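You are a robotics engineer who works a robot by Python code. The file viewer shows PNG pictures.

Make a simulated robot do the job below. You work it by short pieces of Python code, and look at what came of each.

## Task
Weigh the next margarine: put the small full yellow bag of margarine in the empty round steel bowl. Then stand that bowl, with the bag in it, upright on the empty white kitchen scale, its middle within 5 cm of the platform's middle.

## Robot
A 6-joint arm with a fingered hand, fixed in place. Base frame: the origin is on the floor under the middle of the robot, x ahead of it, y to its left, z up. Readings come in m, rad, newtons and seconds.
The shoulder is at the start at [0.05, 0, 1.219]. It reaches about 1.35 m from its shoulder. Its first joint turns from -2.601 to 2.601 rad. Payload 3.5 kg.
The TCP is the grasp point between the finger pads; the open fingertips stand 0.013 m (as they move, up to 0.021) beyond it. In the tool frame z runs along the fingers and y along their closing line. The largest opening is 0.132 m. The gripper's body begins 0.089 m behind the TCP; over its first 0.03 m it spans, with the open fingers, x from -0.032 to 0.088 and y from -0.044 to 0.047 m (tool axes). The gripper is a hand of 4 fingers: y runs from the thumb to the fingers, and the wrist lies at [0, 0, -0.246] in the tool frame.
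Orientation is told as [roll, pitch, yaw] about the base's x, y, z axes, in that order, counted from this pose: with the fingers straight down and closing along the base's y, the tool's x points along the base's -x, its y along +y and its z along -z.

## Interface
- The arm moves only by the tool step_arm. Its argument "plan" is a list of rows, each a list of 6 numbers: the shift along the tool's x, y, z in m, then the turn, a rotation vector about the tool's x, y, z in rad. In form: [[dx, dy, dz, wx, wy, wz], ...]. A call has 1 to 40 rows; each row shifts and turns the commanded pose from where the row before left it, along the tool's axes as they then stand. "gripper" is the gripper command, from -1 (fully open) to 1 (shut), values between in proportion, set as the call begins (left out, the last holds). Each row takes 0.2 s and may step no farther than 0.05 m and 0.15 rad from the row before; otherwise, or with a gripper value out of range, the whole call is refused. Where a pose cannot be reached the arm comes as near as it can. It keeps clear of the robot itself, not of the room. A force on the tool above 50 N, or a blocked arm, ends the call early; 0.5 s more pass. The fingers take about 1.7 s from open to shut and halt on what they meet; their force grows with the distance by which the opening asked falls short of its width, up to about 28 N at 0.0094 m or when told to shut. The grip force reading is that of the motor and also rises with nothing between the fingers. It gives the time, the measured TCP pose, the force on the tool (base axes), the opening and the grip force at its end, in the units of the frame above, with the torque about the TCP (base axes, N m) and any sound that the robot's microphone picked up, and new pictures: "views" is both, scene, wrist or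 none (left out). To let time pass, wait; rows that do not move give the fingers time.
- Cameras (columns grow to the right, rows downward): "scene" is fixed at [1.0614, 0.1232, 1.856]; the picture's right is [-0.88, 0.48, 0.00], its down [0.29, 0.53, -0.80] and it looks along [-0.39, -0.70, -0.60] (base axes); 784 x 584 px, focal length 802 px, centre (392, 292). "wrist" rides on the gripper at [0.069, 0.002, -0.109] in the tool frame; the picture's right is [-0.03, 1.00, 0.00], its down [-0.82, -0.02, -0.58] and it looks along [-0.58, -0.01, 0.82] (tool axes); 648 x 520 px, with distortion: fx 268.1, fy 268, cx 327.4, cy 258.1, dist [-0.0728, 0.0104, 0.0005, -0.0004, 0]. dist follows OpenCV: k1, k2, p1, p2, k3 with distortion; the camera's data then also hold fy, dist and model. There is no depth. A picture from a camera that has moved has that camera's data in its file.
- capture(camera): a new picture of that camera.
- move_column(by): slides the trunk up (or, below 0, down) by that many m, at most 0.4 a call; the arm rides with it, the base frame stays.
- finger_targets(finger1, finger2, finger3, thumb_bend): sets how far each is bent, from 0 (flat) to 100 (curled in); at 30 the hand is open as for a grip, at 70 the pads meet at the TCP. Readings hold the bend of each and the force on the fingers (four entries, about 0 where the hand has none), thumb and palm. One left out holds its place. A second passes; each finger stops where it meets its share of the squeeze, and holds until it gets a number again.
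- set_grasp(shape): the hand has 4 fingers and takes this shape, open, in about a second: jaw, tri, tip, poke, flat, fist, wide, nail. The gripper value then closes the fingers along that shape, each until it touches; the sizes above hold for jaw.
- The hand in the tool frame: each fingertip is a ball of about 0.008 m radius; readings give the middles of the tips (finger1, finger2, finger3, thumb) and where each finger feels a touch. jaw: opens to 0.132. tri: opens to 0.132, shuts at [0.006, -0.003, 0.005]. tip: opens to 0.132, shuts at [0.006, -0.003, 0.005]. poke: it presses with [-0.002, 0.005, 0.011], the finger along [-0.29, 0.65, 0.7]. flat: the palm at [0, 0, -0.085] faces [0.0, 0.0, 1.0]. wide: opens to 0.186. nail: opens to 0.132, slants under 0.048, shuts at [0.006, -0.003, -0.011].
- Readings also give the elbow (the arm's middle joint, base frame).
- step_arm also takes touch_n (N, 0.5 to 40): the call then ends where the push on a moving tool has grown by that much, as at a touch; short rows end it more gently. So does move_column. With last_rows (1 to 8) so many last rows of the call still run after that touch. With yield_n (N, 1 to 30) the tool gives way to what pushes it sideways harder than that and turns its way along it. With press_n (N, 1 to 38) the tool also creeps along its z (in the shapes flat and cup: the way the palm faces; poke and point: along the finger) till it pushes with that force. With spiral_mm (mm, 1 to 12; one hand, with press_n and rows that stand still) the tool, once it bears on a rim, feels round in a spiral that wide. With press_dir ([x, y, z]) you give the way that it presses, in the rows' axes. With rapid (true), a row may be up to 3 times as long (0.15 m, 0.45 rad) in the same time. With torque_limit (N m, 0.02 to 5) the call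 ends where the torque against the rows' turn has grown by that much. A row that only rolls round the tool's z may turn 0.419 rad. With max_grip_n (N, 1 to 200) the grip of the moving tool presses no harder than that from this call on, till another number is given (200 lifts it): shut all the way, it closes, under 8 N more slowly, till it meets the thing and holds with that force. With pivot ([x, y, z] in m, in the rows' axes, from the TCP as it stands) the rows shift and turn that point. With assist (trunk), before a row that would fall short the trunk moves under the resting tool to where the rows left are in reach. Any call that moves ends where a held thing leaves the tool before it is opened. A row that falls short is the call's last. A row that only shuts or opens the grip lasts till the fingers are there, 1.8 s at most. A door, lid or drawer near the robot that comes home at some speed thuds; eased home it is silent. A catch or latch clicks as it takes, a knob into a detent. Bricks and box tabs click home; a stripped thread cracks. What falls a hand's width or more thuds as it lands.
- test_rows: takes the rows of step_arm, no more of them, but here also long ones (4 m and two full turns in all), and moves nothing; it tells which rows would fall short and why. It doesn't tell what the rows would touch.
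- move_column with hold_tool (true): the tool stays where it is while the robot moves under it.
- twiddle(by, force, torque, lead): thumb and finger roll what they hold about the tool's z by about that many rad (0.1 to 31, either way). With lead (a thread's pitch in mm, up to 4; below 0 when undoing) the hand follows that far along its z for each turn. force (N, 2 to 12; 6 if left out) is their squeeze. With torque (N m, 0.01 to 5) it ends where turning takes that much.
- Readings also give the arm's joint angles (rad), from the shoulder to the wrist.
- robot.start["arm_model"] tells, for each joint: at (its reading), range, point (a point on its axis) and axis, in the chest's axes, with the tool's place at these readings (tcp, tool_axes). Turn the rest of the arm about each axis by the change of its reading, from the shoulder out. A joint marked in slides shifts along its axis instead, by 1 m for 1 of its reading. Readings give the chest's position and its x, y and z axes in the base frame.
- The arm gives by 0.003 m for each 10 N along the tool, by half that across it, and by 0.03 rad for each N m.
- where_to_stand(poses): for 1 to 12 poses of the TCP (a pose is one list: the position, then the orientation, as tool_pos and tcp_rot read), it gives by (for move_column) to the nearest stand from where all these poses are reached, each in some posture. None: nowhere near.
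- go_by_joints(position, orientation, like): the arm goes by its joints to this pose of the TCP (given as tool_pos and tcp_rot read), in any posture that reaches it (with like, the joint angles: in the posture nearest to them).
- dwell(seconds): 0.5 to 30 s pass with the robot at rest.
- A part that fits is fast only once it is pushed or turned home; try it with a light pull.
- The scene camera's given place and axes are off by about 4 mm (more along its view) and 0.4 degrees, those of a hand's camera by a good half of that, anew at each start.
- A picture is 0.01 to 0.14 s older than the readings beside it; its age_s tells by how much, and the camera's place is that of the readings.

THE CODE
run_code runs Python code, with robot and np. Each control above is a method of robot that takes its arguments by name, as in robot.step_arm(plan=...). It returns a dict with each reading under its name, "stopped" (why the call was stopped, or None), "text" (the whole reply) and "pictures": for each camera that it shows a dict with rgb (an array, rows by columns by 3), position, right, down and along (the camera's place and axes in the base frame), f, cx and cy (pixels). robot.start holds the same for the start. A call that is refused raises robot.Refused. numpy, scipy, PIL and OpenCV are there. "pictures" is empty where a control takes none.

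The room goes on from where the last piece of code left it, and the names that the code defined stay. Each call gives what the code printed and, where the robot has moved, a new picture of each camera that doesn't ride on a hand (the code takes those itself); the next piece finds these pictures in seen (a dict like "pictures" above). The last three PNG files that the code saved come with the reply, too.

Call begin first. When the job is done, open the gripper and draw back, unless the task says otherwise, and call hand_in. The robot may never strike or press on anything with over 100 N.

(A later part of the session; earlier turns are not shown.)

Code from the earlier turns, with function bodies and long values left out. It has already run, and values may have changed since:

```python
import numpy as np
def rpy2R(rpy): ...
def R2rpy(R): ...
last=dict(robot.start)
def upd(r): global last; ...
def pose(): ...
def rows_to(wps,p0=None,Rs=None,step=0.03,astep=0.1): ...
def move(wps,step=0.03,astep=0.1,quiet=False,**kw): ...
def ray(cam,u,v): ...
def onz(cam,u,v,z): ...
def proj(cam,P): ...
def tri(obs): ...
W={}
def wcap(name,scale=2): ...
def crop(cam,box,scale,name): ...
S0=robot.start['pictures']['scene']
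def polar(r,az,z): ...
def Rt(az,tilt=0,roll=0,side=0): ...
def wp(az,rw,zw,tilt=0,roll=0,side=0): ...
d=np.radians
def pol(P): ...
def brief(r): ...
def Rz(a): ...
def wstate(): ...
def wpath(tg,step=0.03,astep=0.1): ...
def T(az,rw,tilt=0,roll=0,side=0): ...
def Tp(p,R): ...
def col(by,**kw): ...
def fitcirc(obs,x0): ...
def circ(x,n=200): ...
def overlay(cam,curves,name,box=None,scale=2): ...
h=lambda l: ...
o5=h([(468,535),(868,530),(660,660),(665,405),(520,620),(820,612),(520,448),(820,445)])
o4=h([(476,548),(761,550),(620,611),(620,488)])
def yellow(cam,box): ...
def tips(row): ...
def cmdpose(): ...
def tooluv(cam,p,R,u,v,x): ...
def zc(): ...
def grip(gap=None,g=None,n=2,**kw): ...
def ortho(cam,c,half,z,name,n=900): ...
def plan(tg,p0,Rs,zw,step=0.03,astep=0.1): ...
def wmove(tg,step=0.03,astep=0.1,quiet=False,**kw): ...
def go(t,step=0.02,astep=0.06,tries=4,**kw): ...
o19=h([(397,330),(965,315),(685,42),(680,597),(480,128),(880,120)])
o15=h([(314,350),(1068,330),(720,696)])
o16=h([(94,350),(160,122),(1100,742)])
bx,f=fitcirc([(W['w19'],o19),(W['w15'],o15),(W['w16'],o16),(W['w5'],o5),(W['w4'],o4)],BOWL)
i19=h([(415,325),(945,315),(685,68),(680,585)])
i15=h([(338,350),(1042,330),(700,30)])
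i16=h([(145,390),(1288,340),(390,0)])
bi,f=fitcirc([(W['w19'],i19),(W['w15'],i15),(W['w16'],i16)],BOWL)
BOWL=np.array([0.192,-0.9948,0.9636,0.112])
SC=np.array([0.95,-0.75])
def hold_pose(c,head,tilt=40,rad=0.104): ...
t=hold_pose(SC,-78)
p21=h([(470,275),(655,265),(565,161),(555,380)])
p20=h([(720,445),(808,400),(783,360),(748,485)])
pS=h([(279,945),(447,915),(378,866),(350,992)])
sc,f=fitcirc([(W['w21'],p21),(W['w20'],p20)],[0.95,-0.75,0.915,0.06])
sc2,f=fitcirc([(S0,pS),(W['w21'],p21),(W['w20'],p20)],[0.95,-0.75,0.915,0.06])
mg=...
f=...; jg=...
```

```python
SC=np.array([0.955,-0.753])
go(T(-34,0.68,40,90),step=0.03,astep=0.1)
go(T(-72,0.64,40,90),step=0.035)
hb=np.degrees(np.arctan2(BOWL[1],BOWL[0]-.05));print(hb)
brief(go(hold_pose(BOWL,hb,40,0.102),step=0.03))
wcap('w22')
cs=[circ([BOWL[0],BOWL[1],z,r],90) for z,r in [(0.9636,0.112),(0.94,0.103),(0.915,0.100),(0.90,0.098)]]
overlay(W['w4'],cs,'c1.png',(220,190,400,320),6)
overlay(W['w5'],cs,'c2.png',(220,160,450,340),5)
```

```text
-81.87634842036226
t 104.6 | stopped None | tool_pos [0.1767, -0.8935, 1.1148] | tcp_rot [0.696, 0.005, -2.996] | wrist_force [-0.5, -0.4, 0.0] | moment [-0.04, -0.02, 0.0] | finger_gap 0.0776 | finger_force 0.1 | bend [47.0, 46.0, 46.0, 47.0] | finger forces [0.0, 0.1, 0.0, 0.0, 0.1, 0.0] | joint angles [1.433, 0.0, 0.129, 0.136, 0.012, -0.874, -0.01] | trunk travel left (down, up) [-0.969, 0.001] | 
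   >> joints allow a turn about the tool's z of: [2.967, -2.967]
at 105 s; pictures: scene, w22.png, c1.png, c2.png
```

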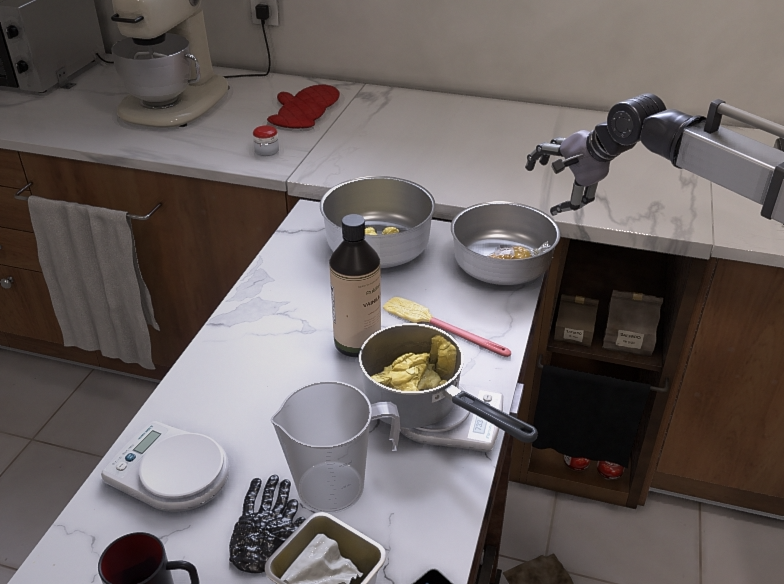

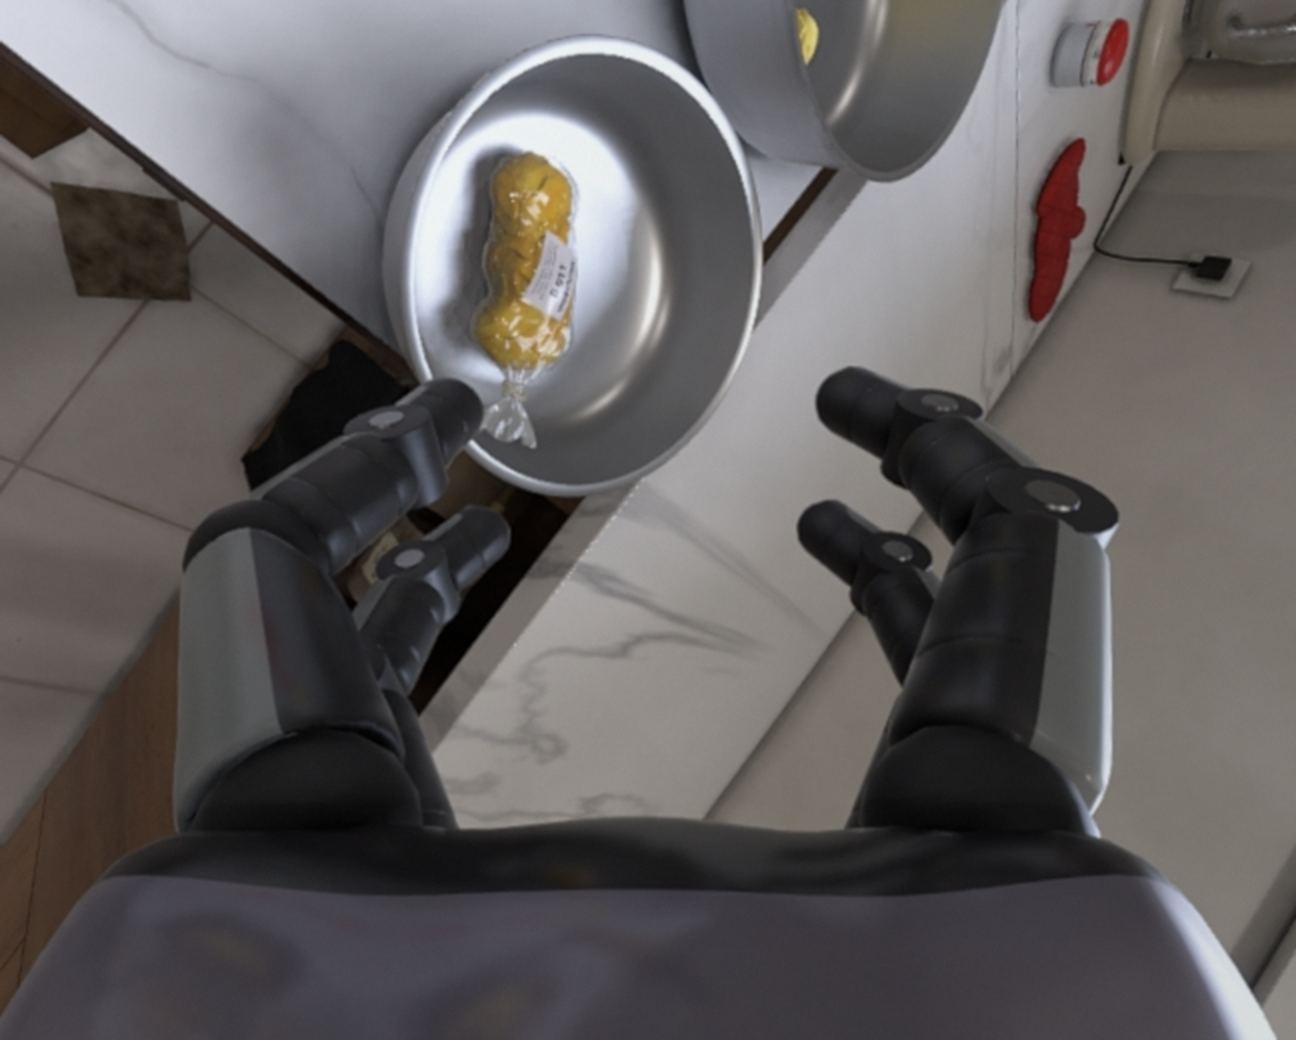

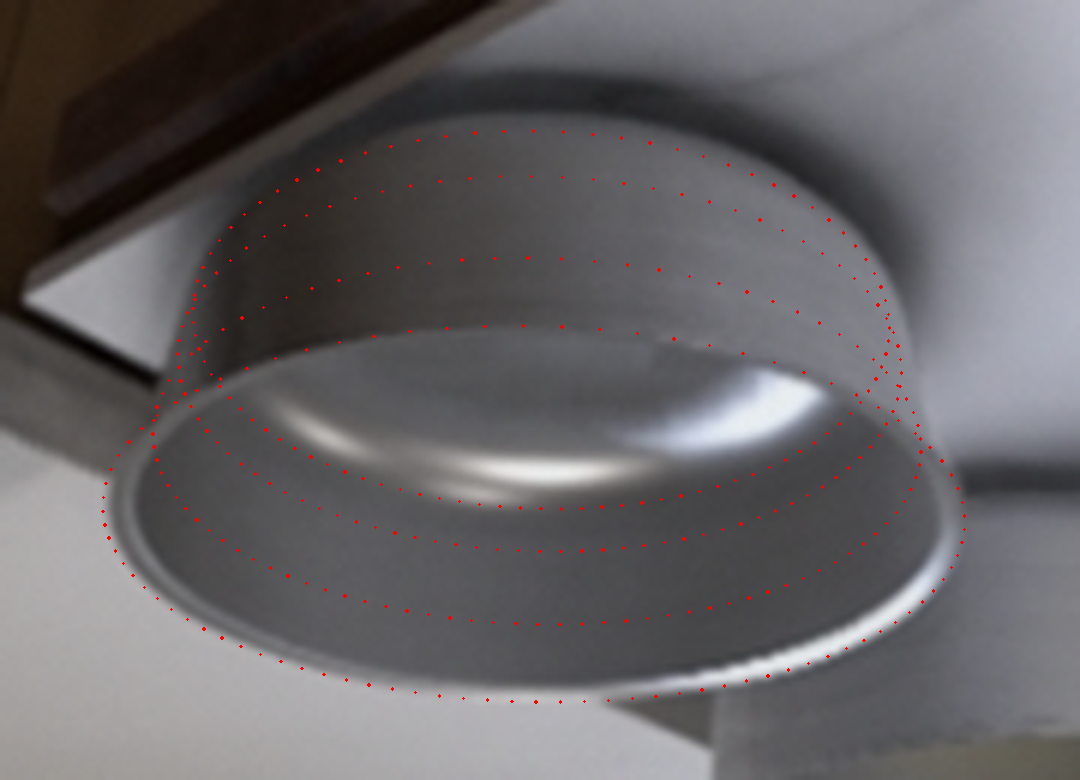

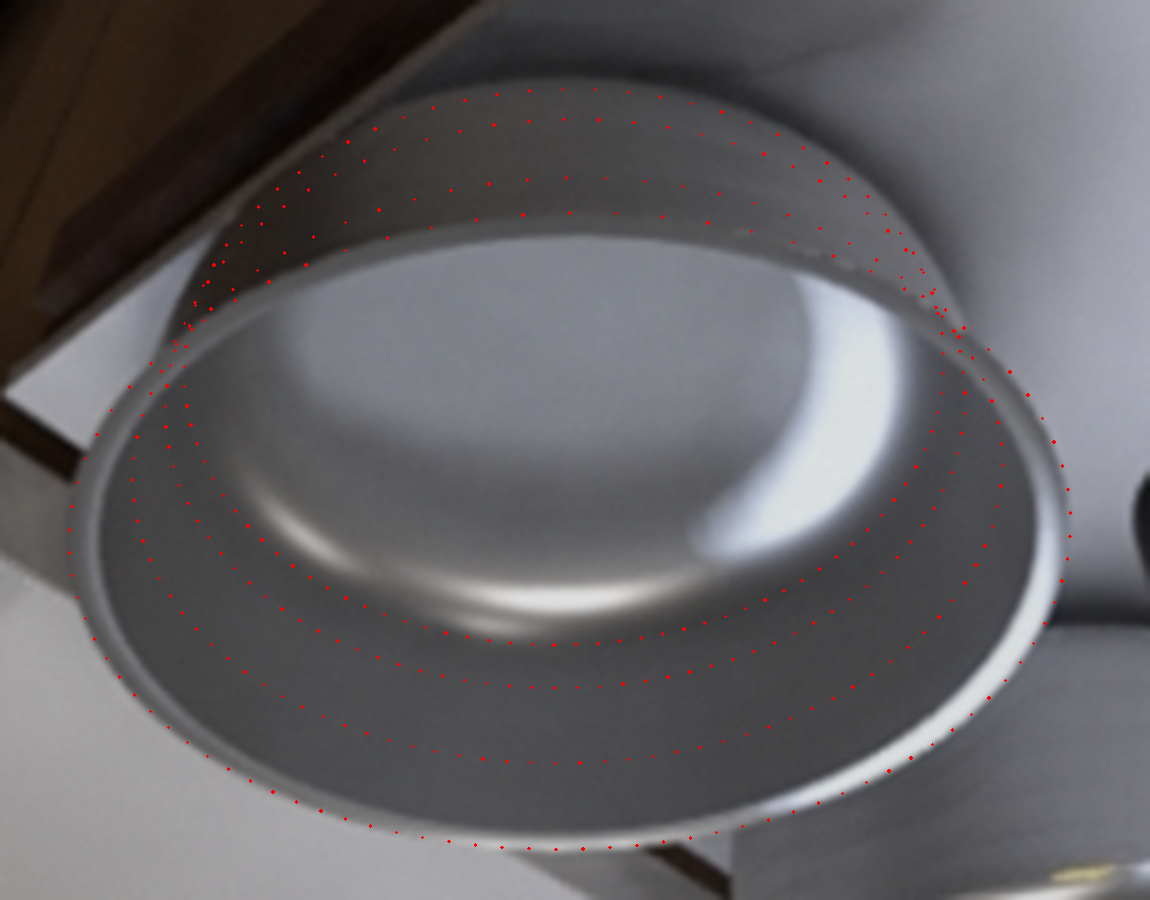

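```python
r=grip(0.052)
brief(go(hold_pose(BOWL,hb,40,0.1036)))
col(-0.10)
wcap('w23')
overlay(W['w23'],[circ(BOWL,150)],'w23.png')
col(-0.045,touch_n=2.5)
wcap('w24')
overlay(W['w24'],[circ(BOWL,150)],'w24.png')
```

```text
t 106.0 | stopped None | tool_pos [0.1766, -0.8934, 1.1149] | tcp_rot [0.696, 0.005, -2.997] | wrist_force [-0.1, 0.4, 0.3] | moment [-0.01, 0.03, -0.03] | finger_gap 0.0512 | finger_force 0.0 | bend [55.0, 55.0, 55.0, 54.0] | finger forces [0.0, 0.0, 0.0, 0.1, 0.1, 0.0] | joint angles [1.433, 0.0, 0.127, 0.136, 0.01, -0.874, -0.009] | trunk travel left (down, up) [-0.969, 0.001] | 
   >> mean force: [-0.02, 0.03, 0.0]
   >> joints allow a turn about the tool's z of: [2.967, -2.967]
t 106.5 | stopped None | tool_pos [0.1766, -0.8904, 1.1165] | tcp_rot [0.698, 0.004, -2.997] | wrist_force [-0.4, -0.5, 0.6] | moment [0.02, 0.0, 0.0] | finger_gap 0.0511 | finger_force 0.0 | bend [55.0, 54.0, 55.0, 54.0] | finger forces [0.0, 0.0, 0.0, 0.0, 0.0, 0.0] | joint angles [1.431, 0.0, 0.127, 0.134, 0.009, -0.874, -0.009] | trunk travel left (down, up) [-0.969, 0.001] | 
   >> joints allow a turn about the tool's z of: [2.967, -2.967]
t 108.2 | stopped None | tool_pos [0.1775, -0.8912, 1.0167] | tcp_rot [0.697, 0.001, -2.997] | wrist_force [-1.0, 0.1, -0.3] | moment [0.0, 0.0, -0.01] | finger_gap 0.0511 | finger_force 0.0 | bend [55.0, 54.0, 55.0, 54.0] | finger forces [0.0, 0.0, 0.0, 0.0, 0.0, 0.0] | joint angles [1.429, 0.0, 0.127, 0.134, 0.003, -0.873, -0.005] | trunk travel left (down, up) [-0.869, 0.101] | 
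t 111.4 | stopped None | tool_pos [0.1773, -0.8912, 0.9718] | tcp_rot [0.697, 0.001, -2.997] | wrist_force [-0.6, 0.2, -0.3] | moment [0.02, 0.0, -0.01] | finger_gap 0.0511 | finger_force 0.0 | bend [55.0, 54.0, 55.0, 54.0] | finger forces [0.0, 0.0, 0.0, 0.0, 0.0, 0.0] | joint angles [1.429, 0.0, 0.127, 0.134, 0.003, -0.873, -0.005] | trunk travel left (down, up) [-0.824, 0.146] |
at 111 s; pictures: scene, w23.png, w24.png
```

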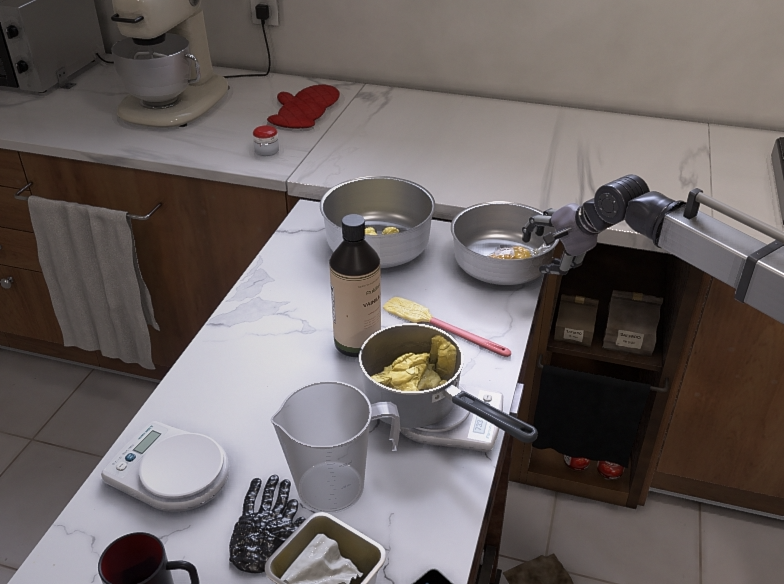

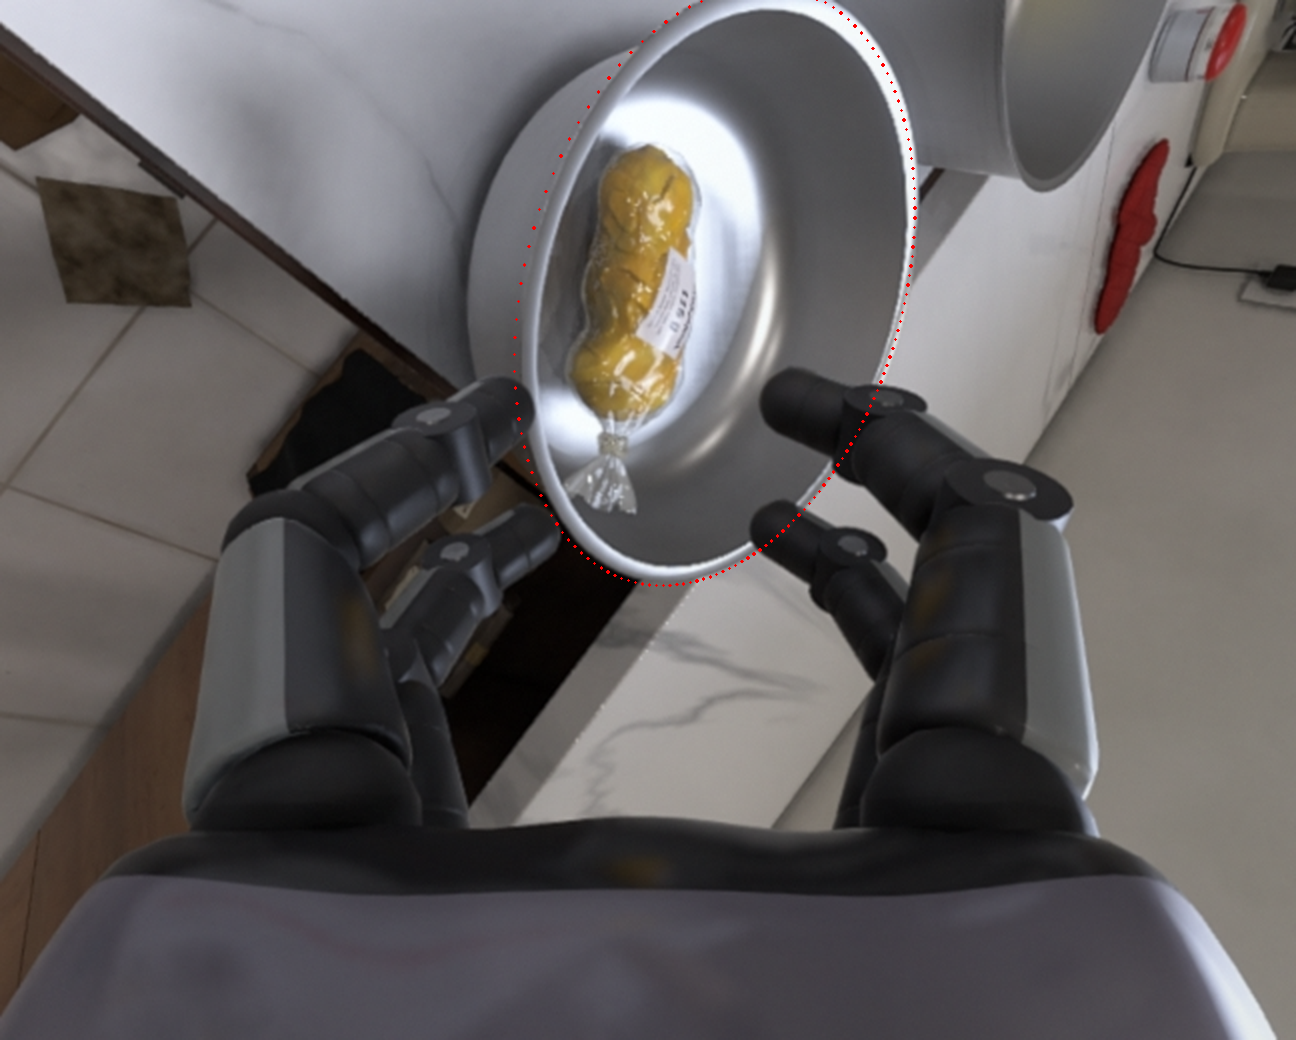

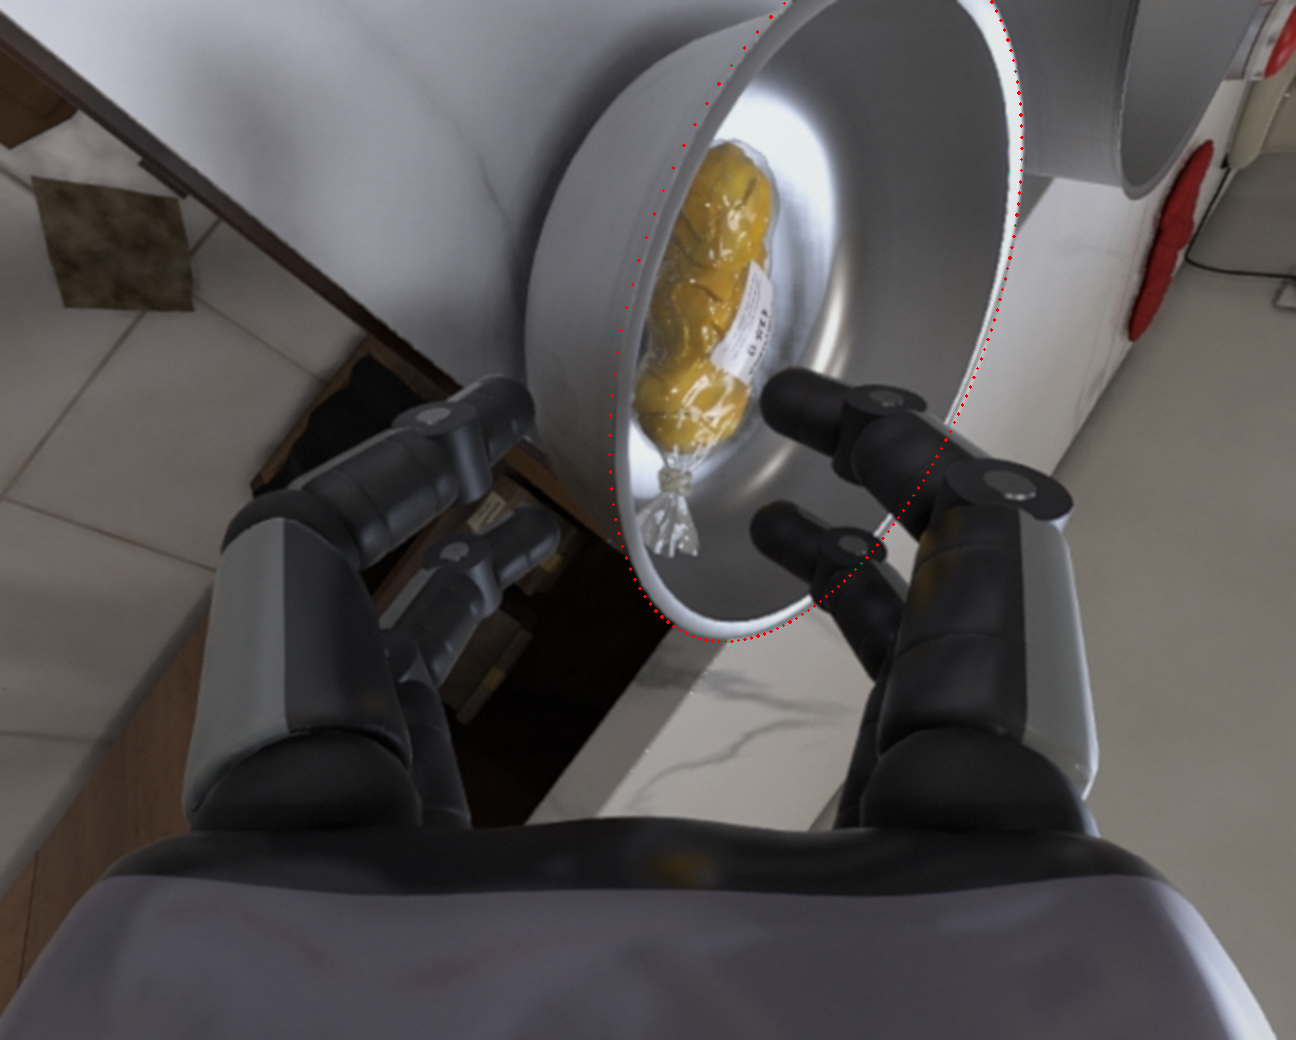

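```python
brief(go(hold_pose(BOWL,hb,40,0.1025)))
col(0.924-last['tool_pos'][2],touch_n=2.5)
wcap('w25')
overlay(W['w25'],[circ(BOWL,150)],'w25.png')
```

```text
t 111.9 | stopped None | tool_pos [0.177, -0.8919, 0.971] | tcp_rot [0.697, 0.001, -2.997] | wrist_force [-0.6, 0.7, -0.1] | moment [0.0, 0.02, -0.01] | finger_gap 0.0511 | finger_force 0.1 | bend [55.0, 54.0, 55.0, 54.0] | finger forces [0.1, 0.1, 0.0, 0.1, 0.0, 0.0] | joint angles [1.429, 0.0, 0.127, 0.136, 0.003, -0.873, -0.005] | trunk travel left (down, up) [-0.824, 0.146] | 
   >> joints allow a turn about the tool's z of: [2.967, -2.967]
t 115.3 | stopped None | tool_pos [0.1783, -0.8935, 0.9237] | tcp_rot [0.697, 0.001, -2.997] | wrist_force [0.1, -0.4, -0.3] | moment [-0.02, -0.02, 0.0] | finger_gap 0.0511 | finger_force 0.0 | bend [55.0, 54.0, 55.0, 54.0] | finger forces [0.0, 0.1, 0.1, 0.1, 0.0, 0.1] | joint angles [1.429, 0.0, 0.127, 0.136, 0.003, -0.873, -0.003] | trunk travel left (down, up) [-0.777, 0.193] |
at 115 s; pictures: scene, w25.png
```

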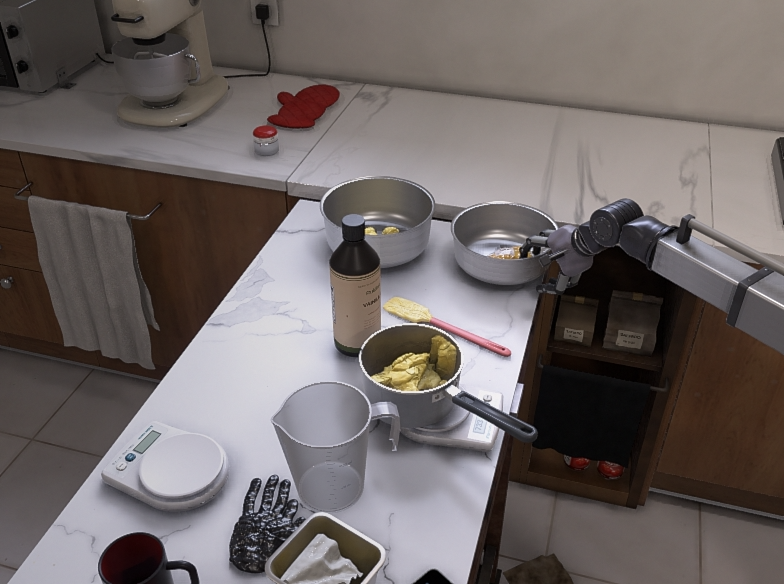

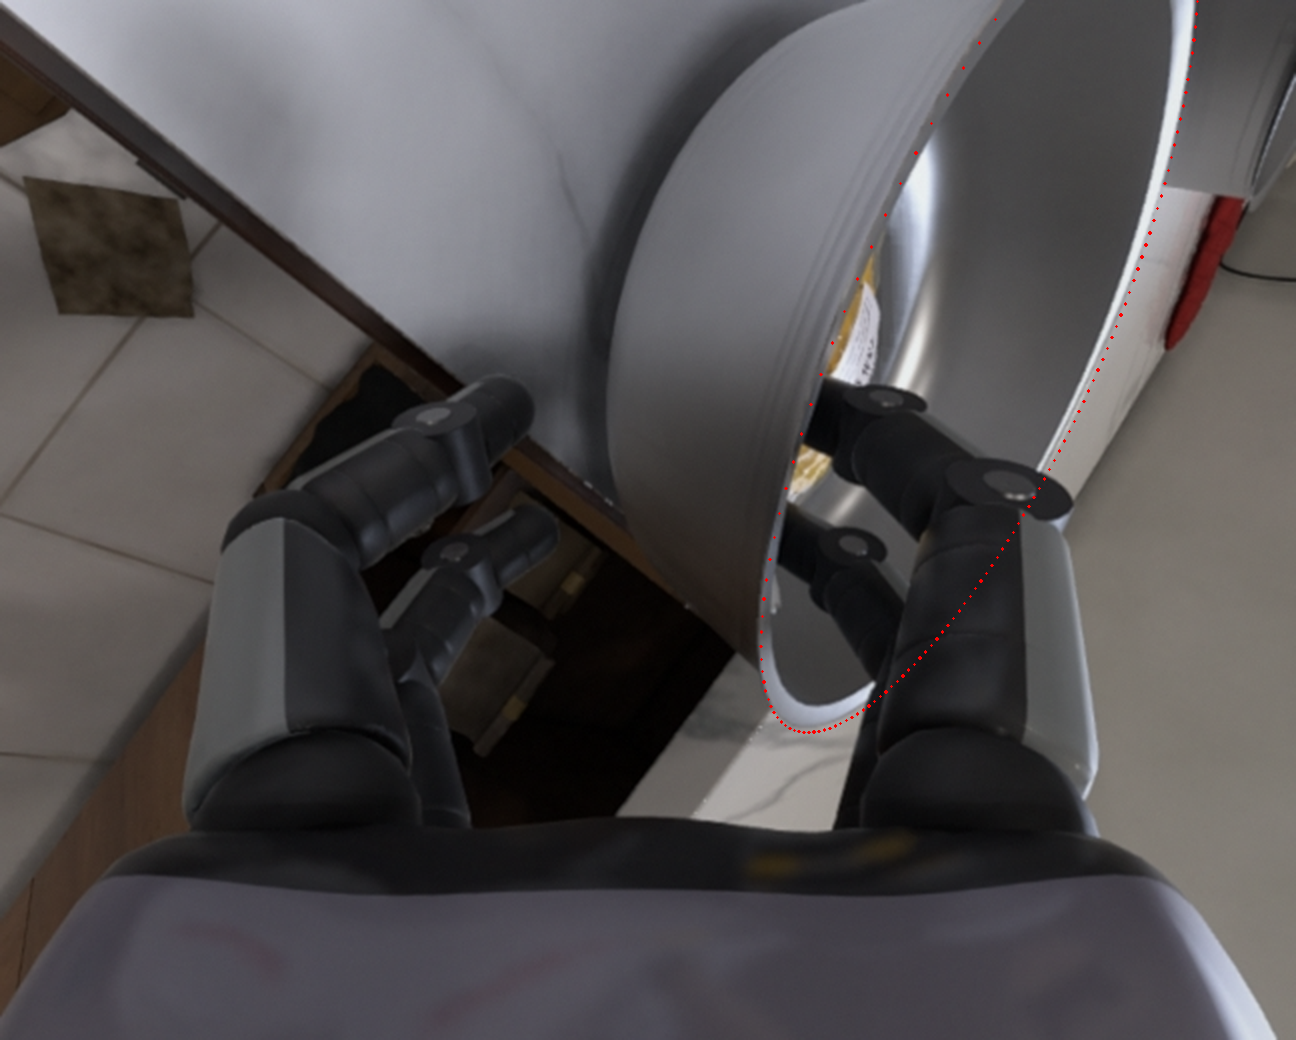

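```python
r=grip(g=1,n=4,max_grip_n=6);print(r['fingertips'])
wcap('w26');overlay(W['w26'],[circ(BOWL,150)],'w26.png')
r=upd(robot.step_arm(plan=[[0]*6]*5,max_grip_n=20));brief(r);print(r['fingertips'])
wcap('w27');overlay(W['w27'],[circ(BOWL,150)],'w27.png')
```

```text
t 118.2 | stopped None | tool_pos [0.1779, -0.8942, 0.9221] | tcp_rot [0.693, 0.0, -2.996] | wrist_force [0.1, 0.0, 0.3] | moment [0.19, 0.01, 0.0] | finger_gap 0.0019 | finger_force 5.8 | bend [68.0, 68.0, 71.0, 71.0] | finger forces [5.9, 5.2, 5.5, 0.0, 5.2, 0.0] | joint angles [1.429, 0.0, 0.129, 0.136, 0.003, -0.878, -0.003] | trunk travel left (down, up) [-0.777, 0.193] | 
   >> mean force: [-0.17, -0.13, 0.04]
   >> touch: [[0.0201, 0.0069, 0.0021], [-0.0189, 0.007, 0.0022], [-0.0149, -0.0029, 0.0119], [0.0162, -0.002, 0.0079]]
   >> joints allow a turn about the tool's z of: [2.967, -2.967]
[[0.0176, 0.0121, 0.005], [-0.0181, 0.0117, 0.0053], [-0.0184, -0.0057, 0.0051], [0.0184, -0.0056, 0.0049]]
t 119.4 | stopped None | tool_pos [0.1782, -0.8935, 0.9217] | tcp_rot [0.688, 0.001, -2.996] | wrist_force [0.1, -0.4, 0.7] | moment [0.33, 0.07, 0.0] | finger_gap 0.0019 | finger_force 19.8 | bend [69.0, 68.0, 71.0, 72.0] | finger forces [17.0, 17.5, 18.5, 0.0, 16.8, 0.0] | joint angles [1.429, 0.0, 0.129, 0.138, 0.002, -0.883, -0.003] | trunk travel left (down, up) [-0.777, 0.193] | 
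   >> mean force: [-0.13, -0.28, -0.04]
   >> touch: [[0.0194, 0.0077, 0.0019], [-0.0196, 0.0066, 0.0018], [-0.0137, -0.0028, 0.0127], [0.0169, -0.001, 0.0064]]
   >> joints allow a turn about the tool's z of: [2.967, -2.967]
[[0.0181, 0.0112, 0.0053], [-0.0185, 0.011, 0.0046], [-0.018, -0.0054, 0.0039], [0.0193, -0.0036, 0.0038]]
at 119 s; pictures: scene, w26.png, w27.png
```

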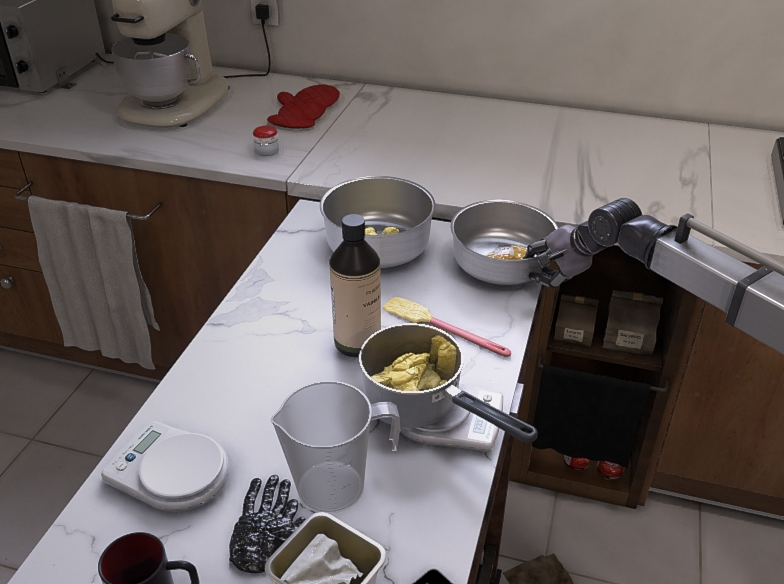

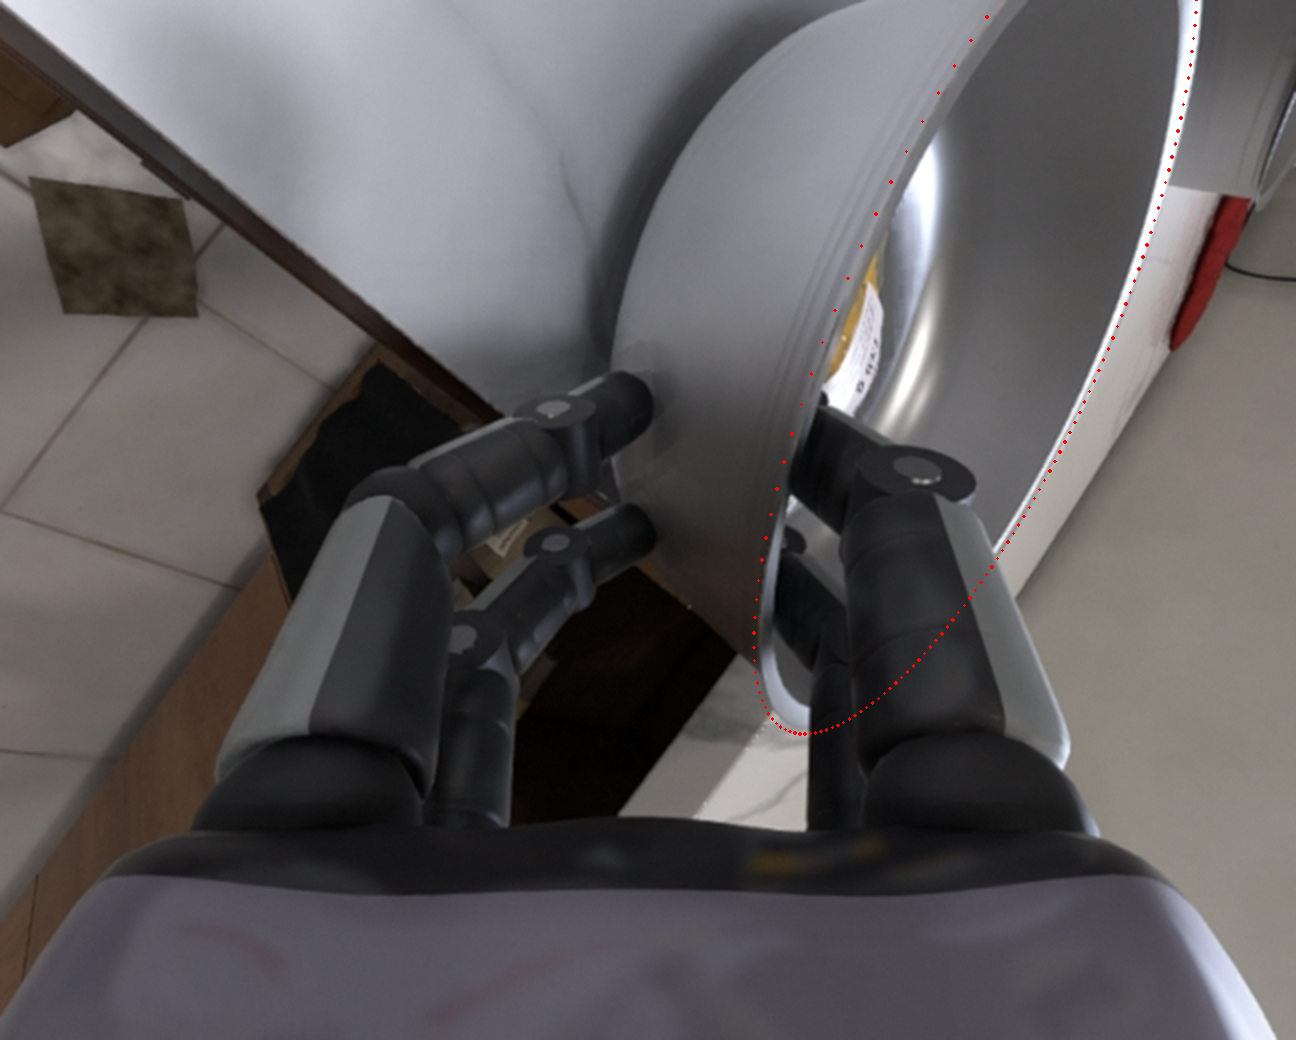

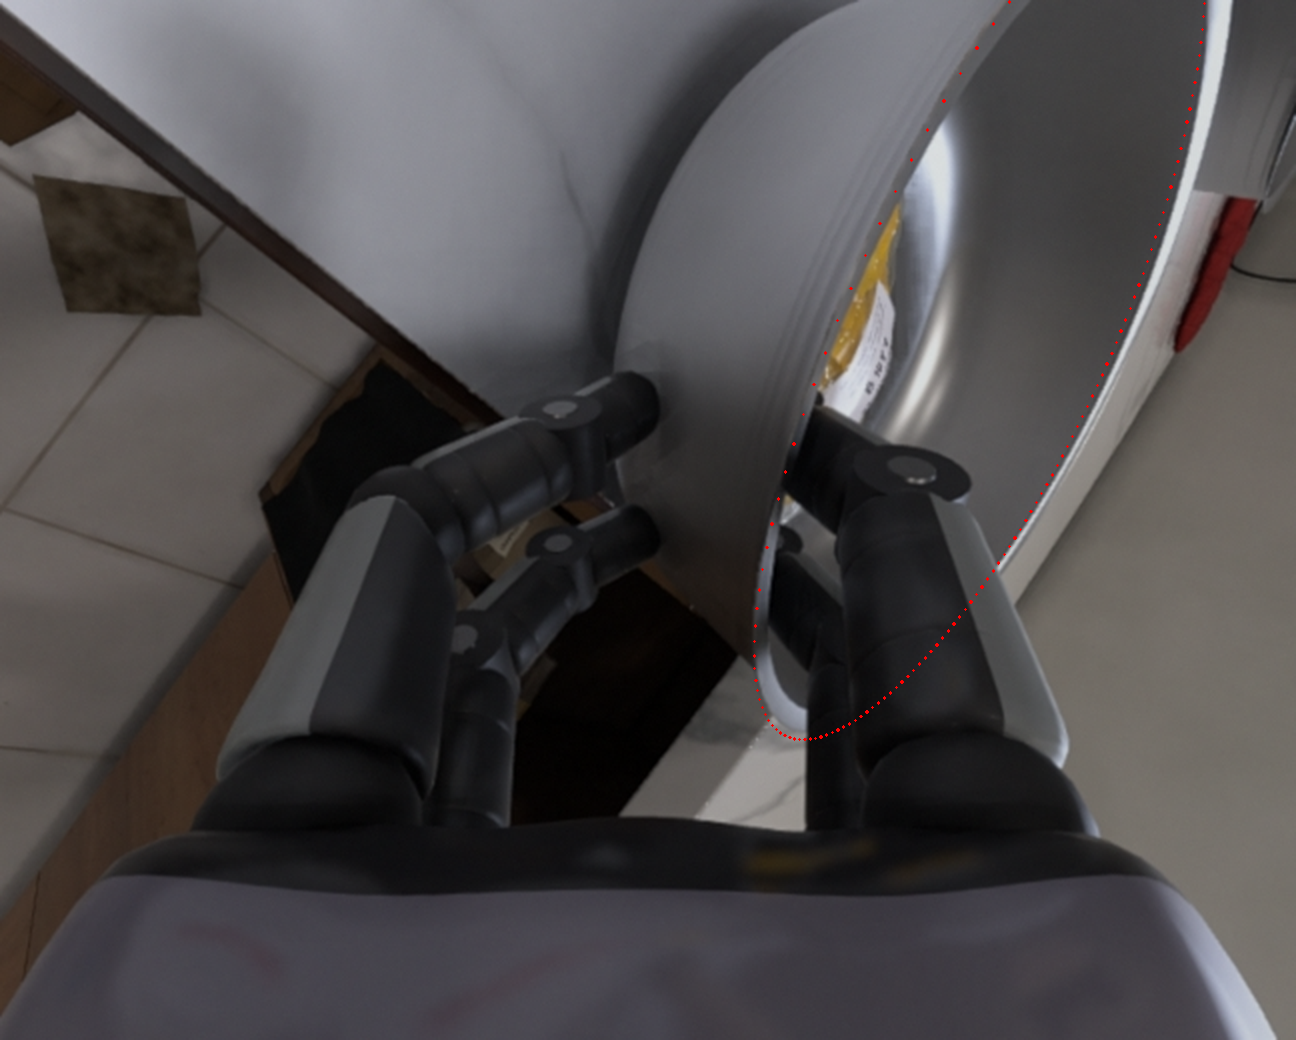

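```python
p,R=pose();P_G,R_G=p.copy(),R.copy()
rim_t=(circ(BOWL,150)-p)@R
col(0.02)
r=upd(robot.dwell(seconds=1));brief(r);print(r['fingertips'])
wcap('w28');p,R=pose();overlay(W['w28'],[rim_t@R.T+p],'w28.png')
r=upd(robot.dwell(seconds=2));brief(r)
wcap('w29');p,R=pose();overlay(W['w29'],[rim_t@R.T+p],'w29.png')
crop(robot.capture(camera='scene')['pictures']['scene'],(420,160,660,320),5,'c1.png')
```

```text
t 120.3 | stopped None | tool_pos [0.177, -0.8924, 0.943] | tcp_rot [0.697, -0.006, -2.998] | wrist_force [-0.4, -0.4, -3.9] | moment [0.33, 0.08, -0.02] | finger_gap 0.0017 | finger_force 19.9 | bend [69.0, 68.0, 71.0, 72.0] | finger forces [17.0, 17.5, 18.5, 0.1, 16.9, 0.1] | joint angles [1.428, 0.0, 0.129, 0.136, -0.003, -0.876, -0.002] | trunk travel left (down, up) [-0.797, 0.173] | 
   >> touch: [[0.0189, 0.0069, 0.0016], [-0.0189, 0.0074, 0.0028], [-0.0134, -0.0029, 0.0131], [0.0176, -0.0016, 0.0056]]
t 121.3 | stopped None | tool_pos [0.1775, -0.8922, 0.9437] | tcp_rot [0.7, 0.004, -2.996] | wrist_force [0.0, 0.5, -3.5] | moment [0.35, 0.11, 0.02] | finger_gap 0.0016 | finger_force 19.5 | bend [69.0, 68.0, 71.0, 72.0] | finger forces [17.4, 17.5, 18.4, 0.0, 17.5, 0.1] | joint angles [1.429, 0.0, 0.127, 0.136, 0.005, -0.871, -0.003] | trunk travel left (down, up) [-0.797, 0.173] | 
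   >> mean force: [0.03, 0.27, -3.39]
   >> touch: [[0.0206, 0.0062, 0.0019], [-0.0188, 0.0064, 0.0022], [-0.0137, -0.0032, 0.0127], [0.0172, -0.0002, 0.0059]]
[[0.0179, 0.0101, 0.0049], [-0.0185, 0.011, 0.0046], [-0.018, -0.0054, 0.0039], [0.0183, -0.0054, 0.0037]]
t 123.3 | stopped None | tool_pos [0.1771, -0.8935, 0.9441] | tcp_rot [0.702, 0.002, -2.995] | wrist_force [0.3, 1.0, -4.3] | moment [0.37, 0.06, -0.03] | finger_gap 0.0017 | finger_force 20.4 | bend [69.0, 68.0, 71.0, 72.0] | finger forces [18.0, 17.9, 18.9, 0.0, 18.1, 0.1] | joint angles [1.429, 0.0, 0.127, 0.136, 0.007, -0.869, -0.005] | trunk travel left (down, up) [-0.797, 0.173] | 
   >> mean force: [0.02, -0.21, -3.66]
   >> touch: [[0.0194, 0.0059, 0.0016], [-0.019, 0.0072, 0.0016], [-0.0144, -0.0034, 0.0138], [0.017, -0.0013, 0.0058]]
at 123 s; pictures: scene, w28.png, w29.png, c1.png
```

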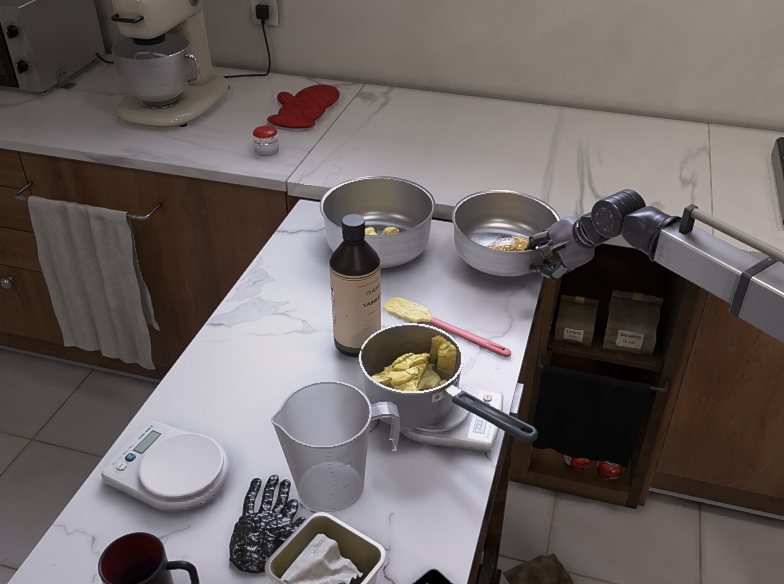

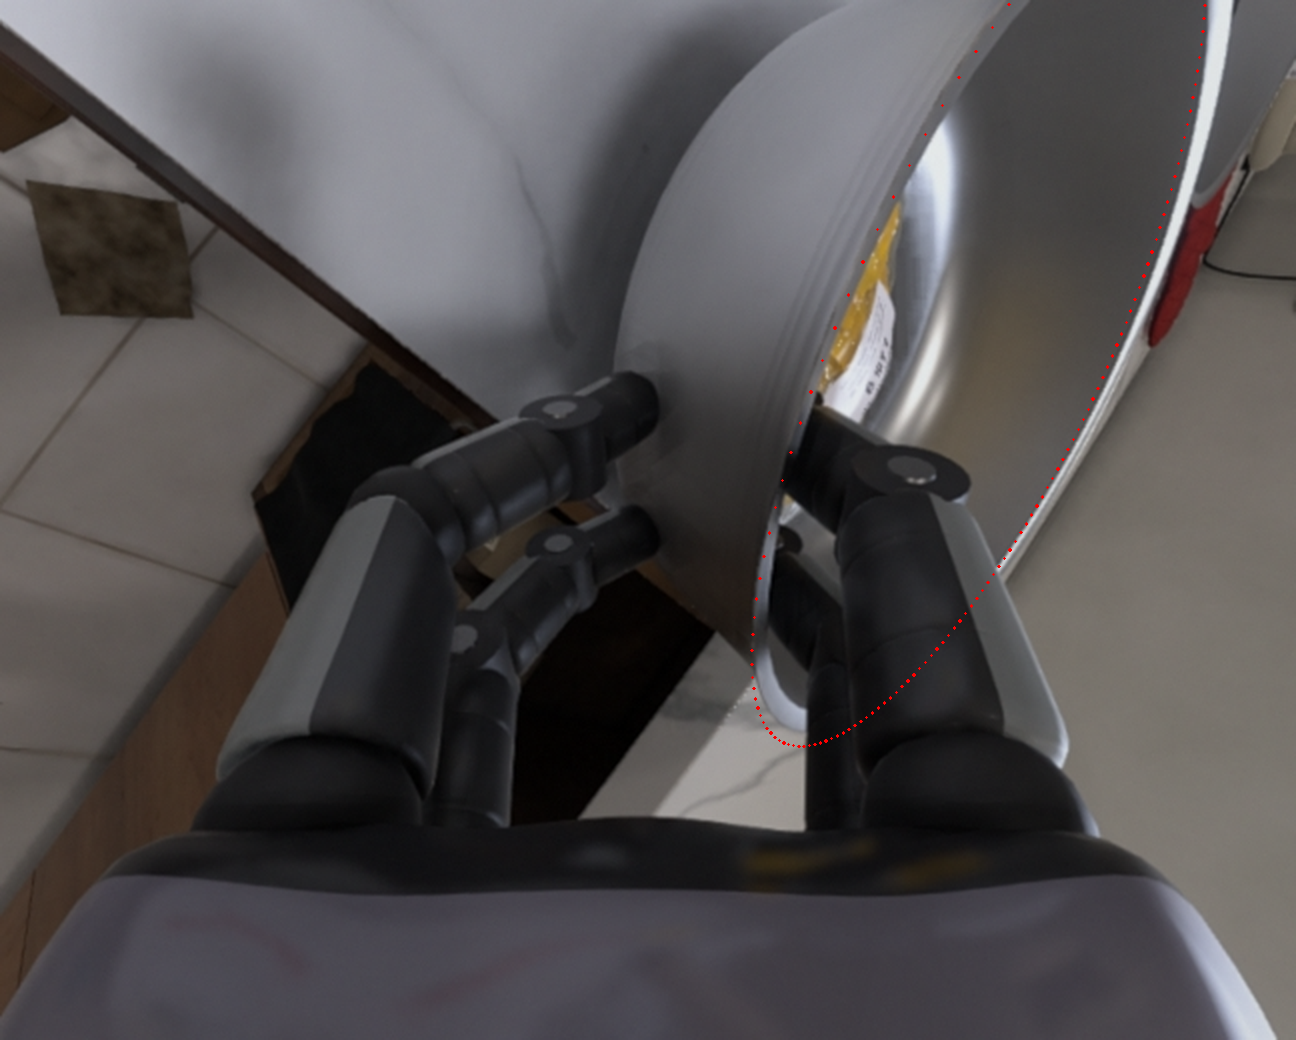

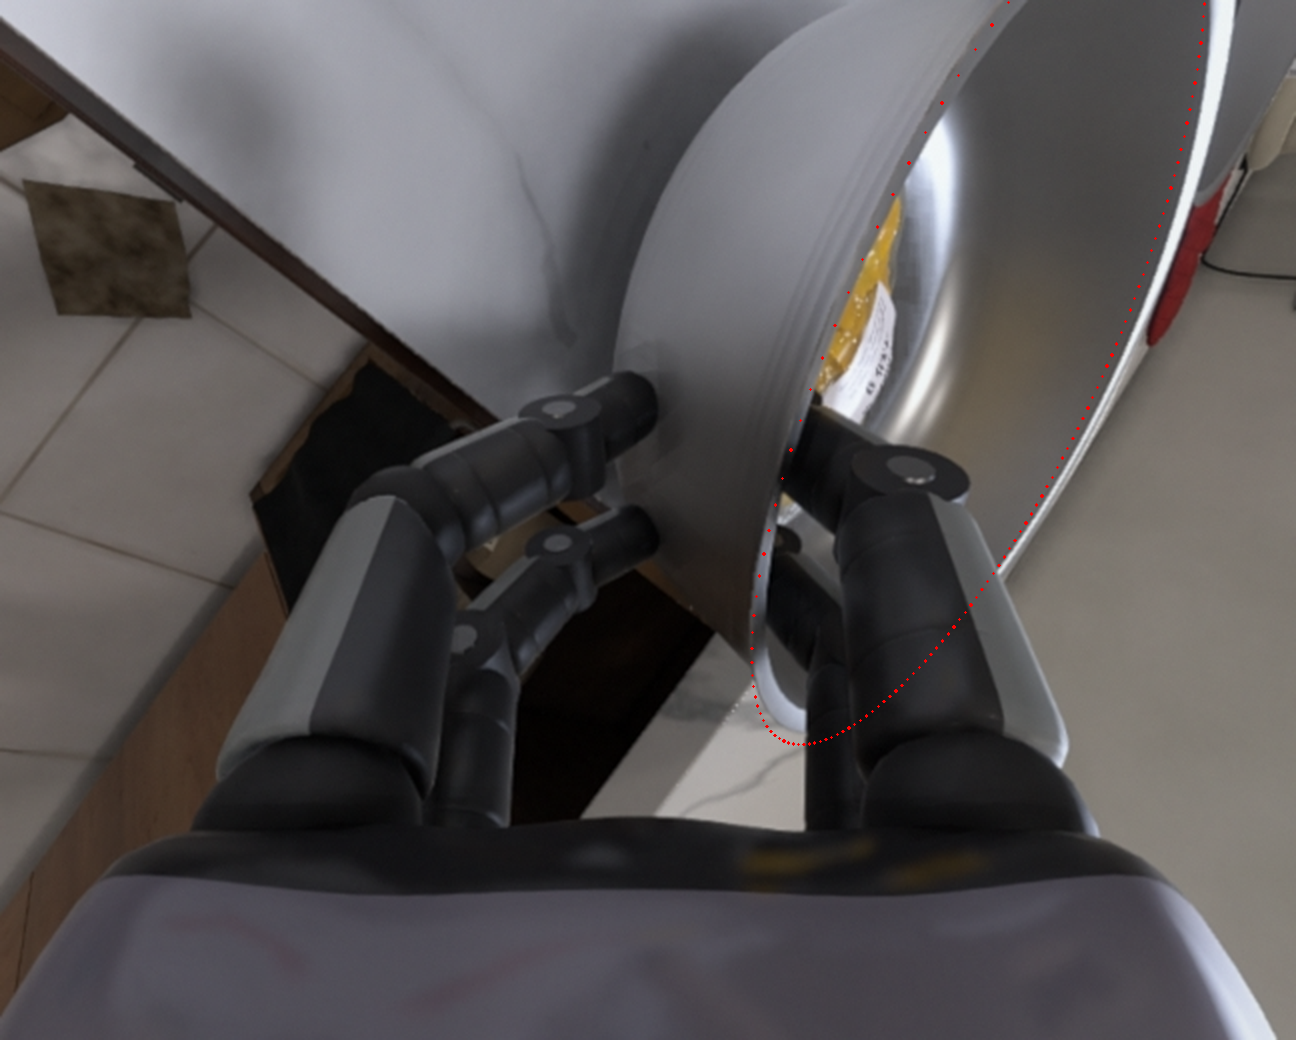

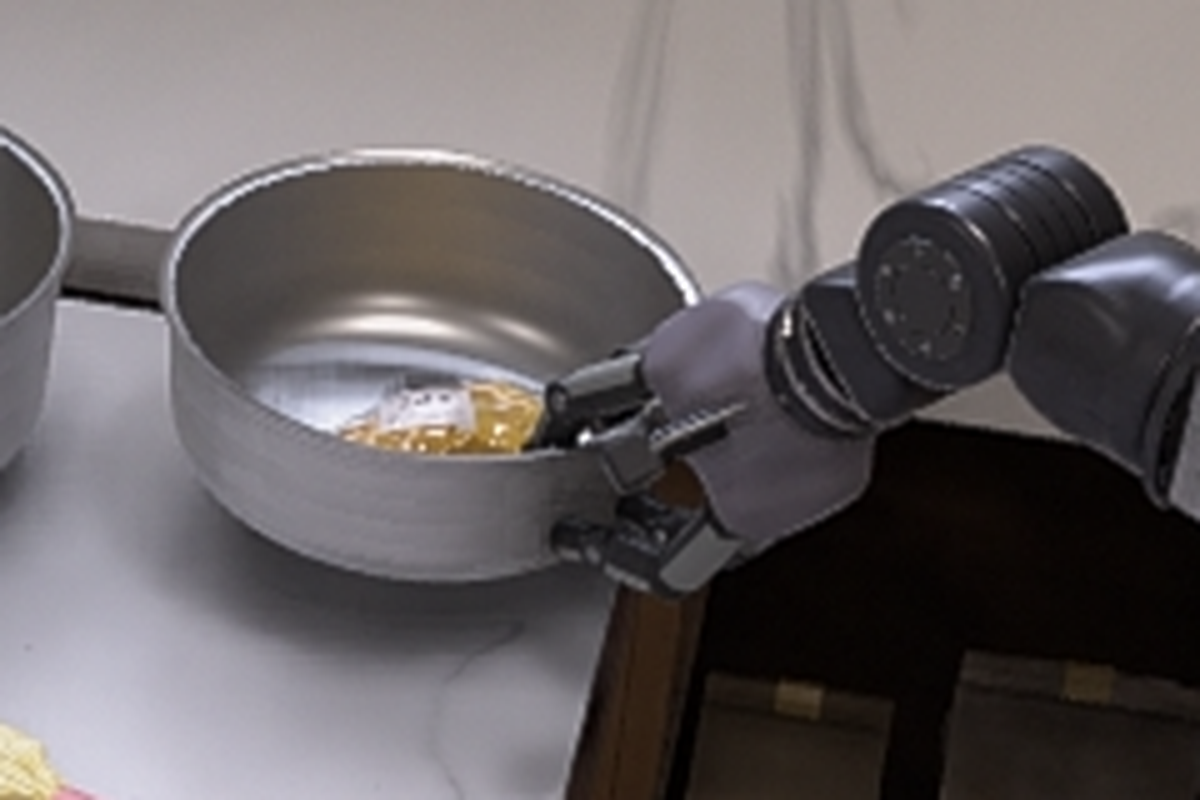

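```python
col(0.08);col(0.092)
wcap('w30');p,R=pose();overlay(W['w30'],[rim_t@R.T+p],'w30.png')
brief(go(T(-79,0.56,40,90),step=0.012))
wcap('w31');p,R=pose();overlay(W['w31'],[rim_t@R.T+p],'w31.png')
```

```text
t 124.8 | stopped None | tool_pos [0.1777, -0.8939, 1.0226] | tcp_rot [0.702, 0.002, -2.995] | wrist_force [-0.1, -0.7, -3.4] | moment [0.35, 0.09, 0.03] | finger_gap 0.0002 | finger_force 19.7 | bend [69.0, 69.0, 71.0, 70.0] | finger forces [18.2, 18.1, 18.5, 0.1, 19.0, 0.1] | joint angles [1.429, 0.0, 0.127, 0.136, 0.005, -0.869, -0.003] | trunk travel left (down, up) [-0.877, 0.093] | 
   >> touch: [[0.0198, 0.0061, 0.0035], [-0.019, 0.0055, 0.0024], [-0.0149, -0.0035, 0.0121], [0.0179, -0.0012, 0.0071]]
t 126.5 | stopped None | tool_pos [0.1784, -0.8941, 1.1142] | tcp_rot [0.702, 0.002, -2.995] | wrist_force [0.5, -0.6, -4.0] | moment [0.34, 0.09, -0.03] | finger_gap 0.0002 | finger_force 20.2 | bend [69.0, 69.0, 71.0, 70.0] | finger forces [18.6, 18.9, 19.5, 0.0, 19.4, 0.0] | joint angles [1.431, 0.0, 0.127, 0.136, 0.007, -0.867, -0.005] | trunk travel left (down, up) [-0.969, 0.001] | 
   >> touch: [[0.0202, 0.006, 0.0038], [-0.0186, 0.0055, 0.0017], [-0.0152, -0.0025, 0.0121], [0.0175, -0.001, 0.0063]]
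t 130.2 | stopped None | tool_pos [0.1869, -0.7061, 1.1153] | tcp_rot [0.701, 0.002, -2.944] | wrist_force [0.5, 0.3, -4.0] | moment [0.35, 0.07, 0.02] | finger_gap 0.0001 | finger_force 20.6 | bend [69.0, 69.0, 71.0, 70.0] | finger forces [19.2, 18.8, 18.7, 0.0, 21.1, 0.0] | joint angles [1.381, 0.0, 0.037, 0.044, 0.005, -0.871, -0.009] | trunk travel left (down, up) [-0.969, 0.001] | 
   >> touch: [[0.0198, 0.0058, 0.0028], [-0.0195, 0.0052, 0.0021], [-0.0148, -0.0032, 0.0122], [0.0168, -0.0013, 0.007]]
   >> joints allow a turn about the tool's z of: [2.967, -2.967]
at 130 s; pictures: scene, w30.png, w31.png
```

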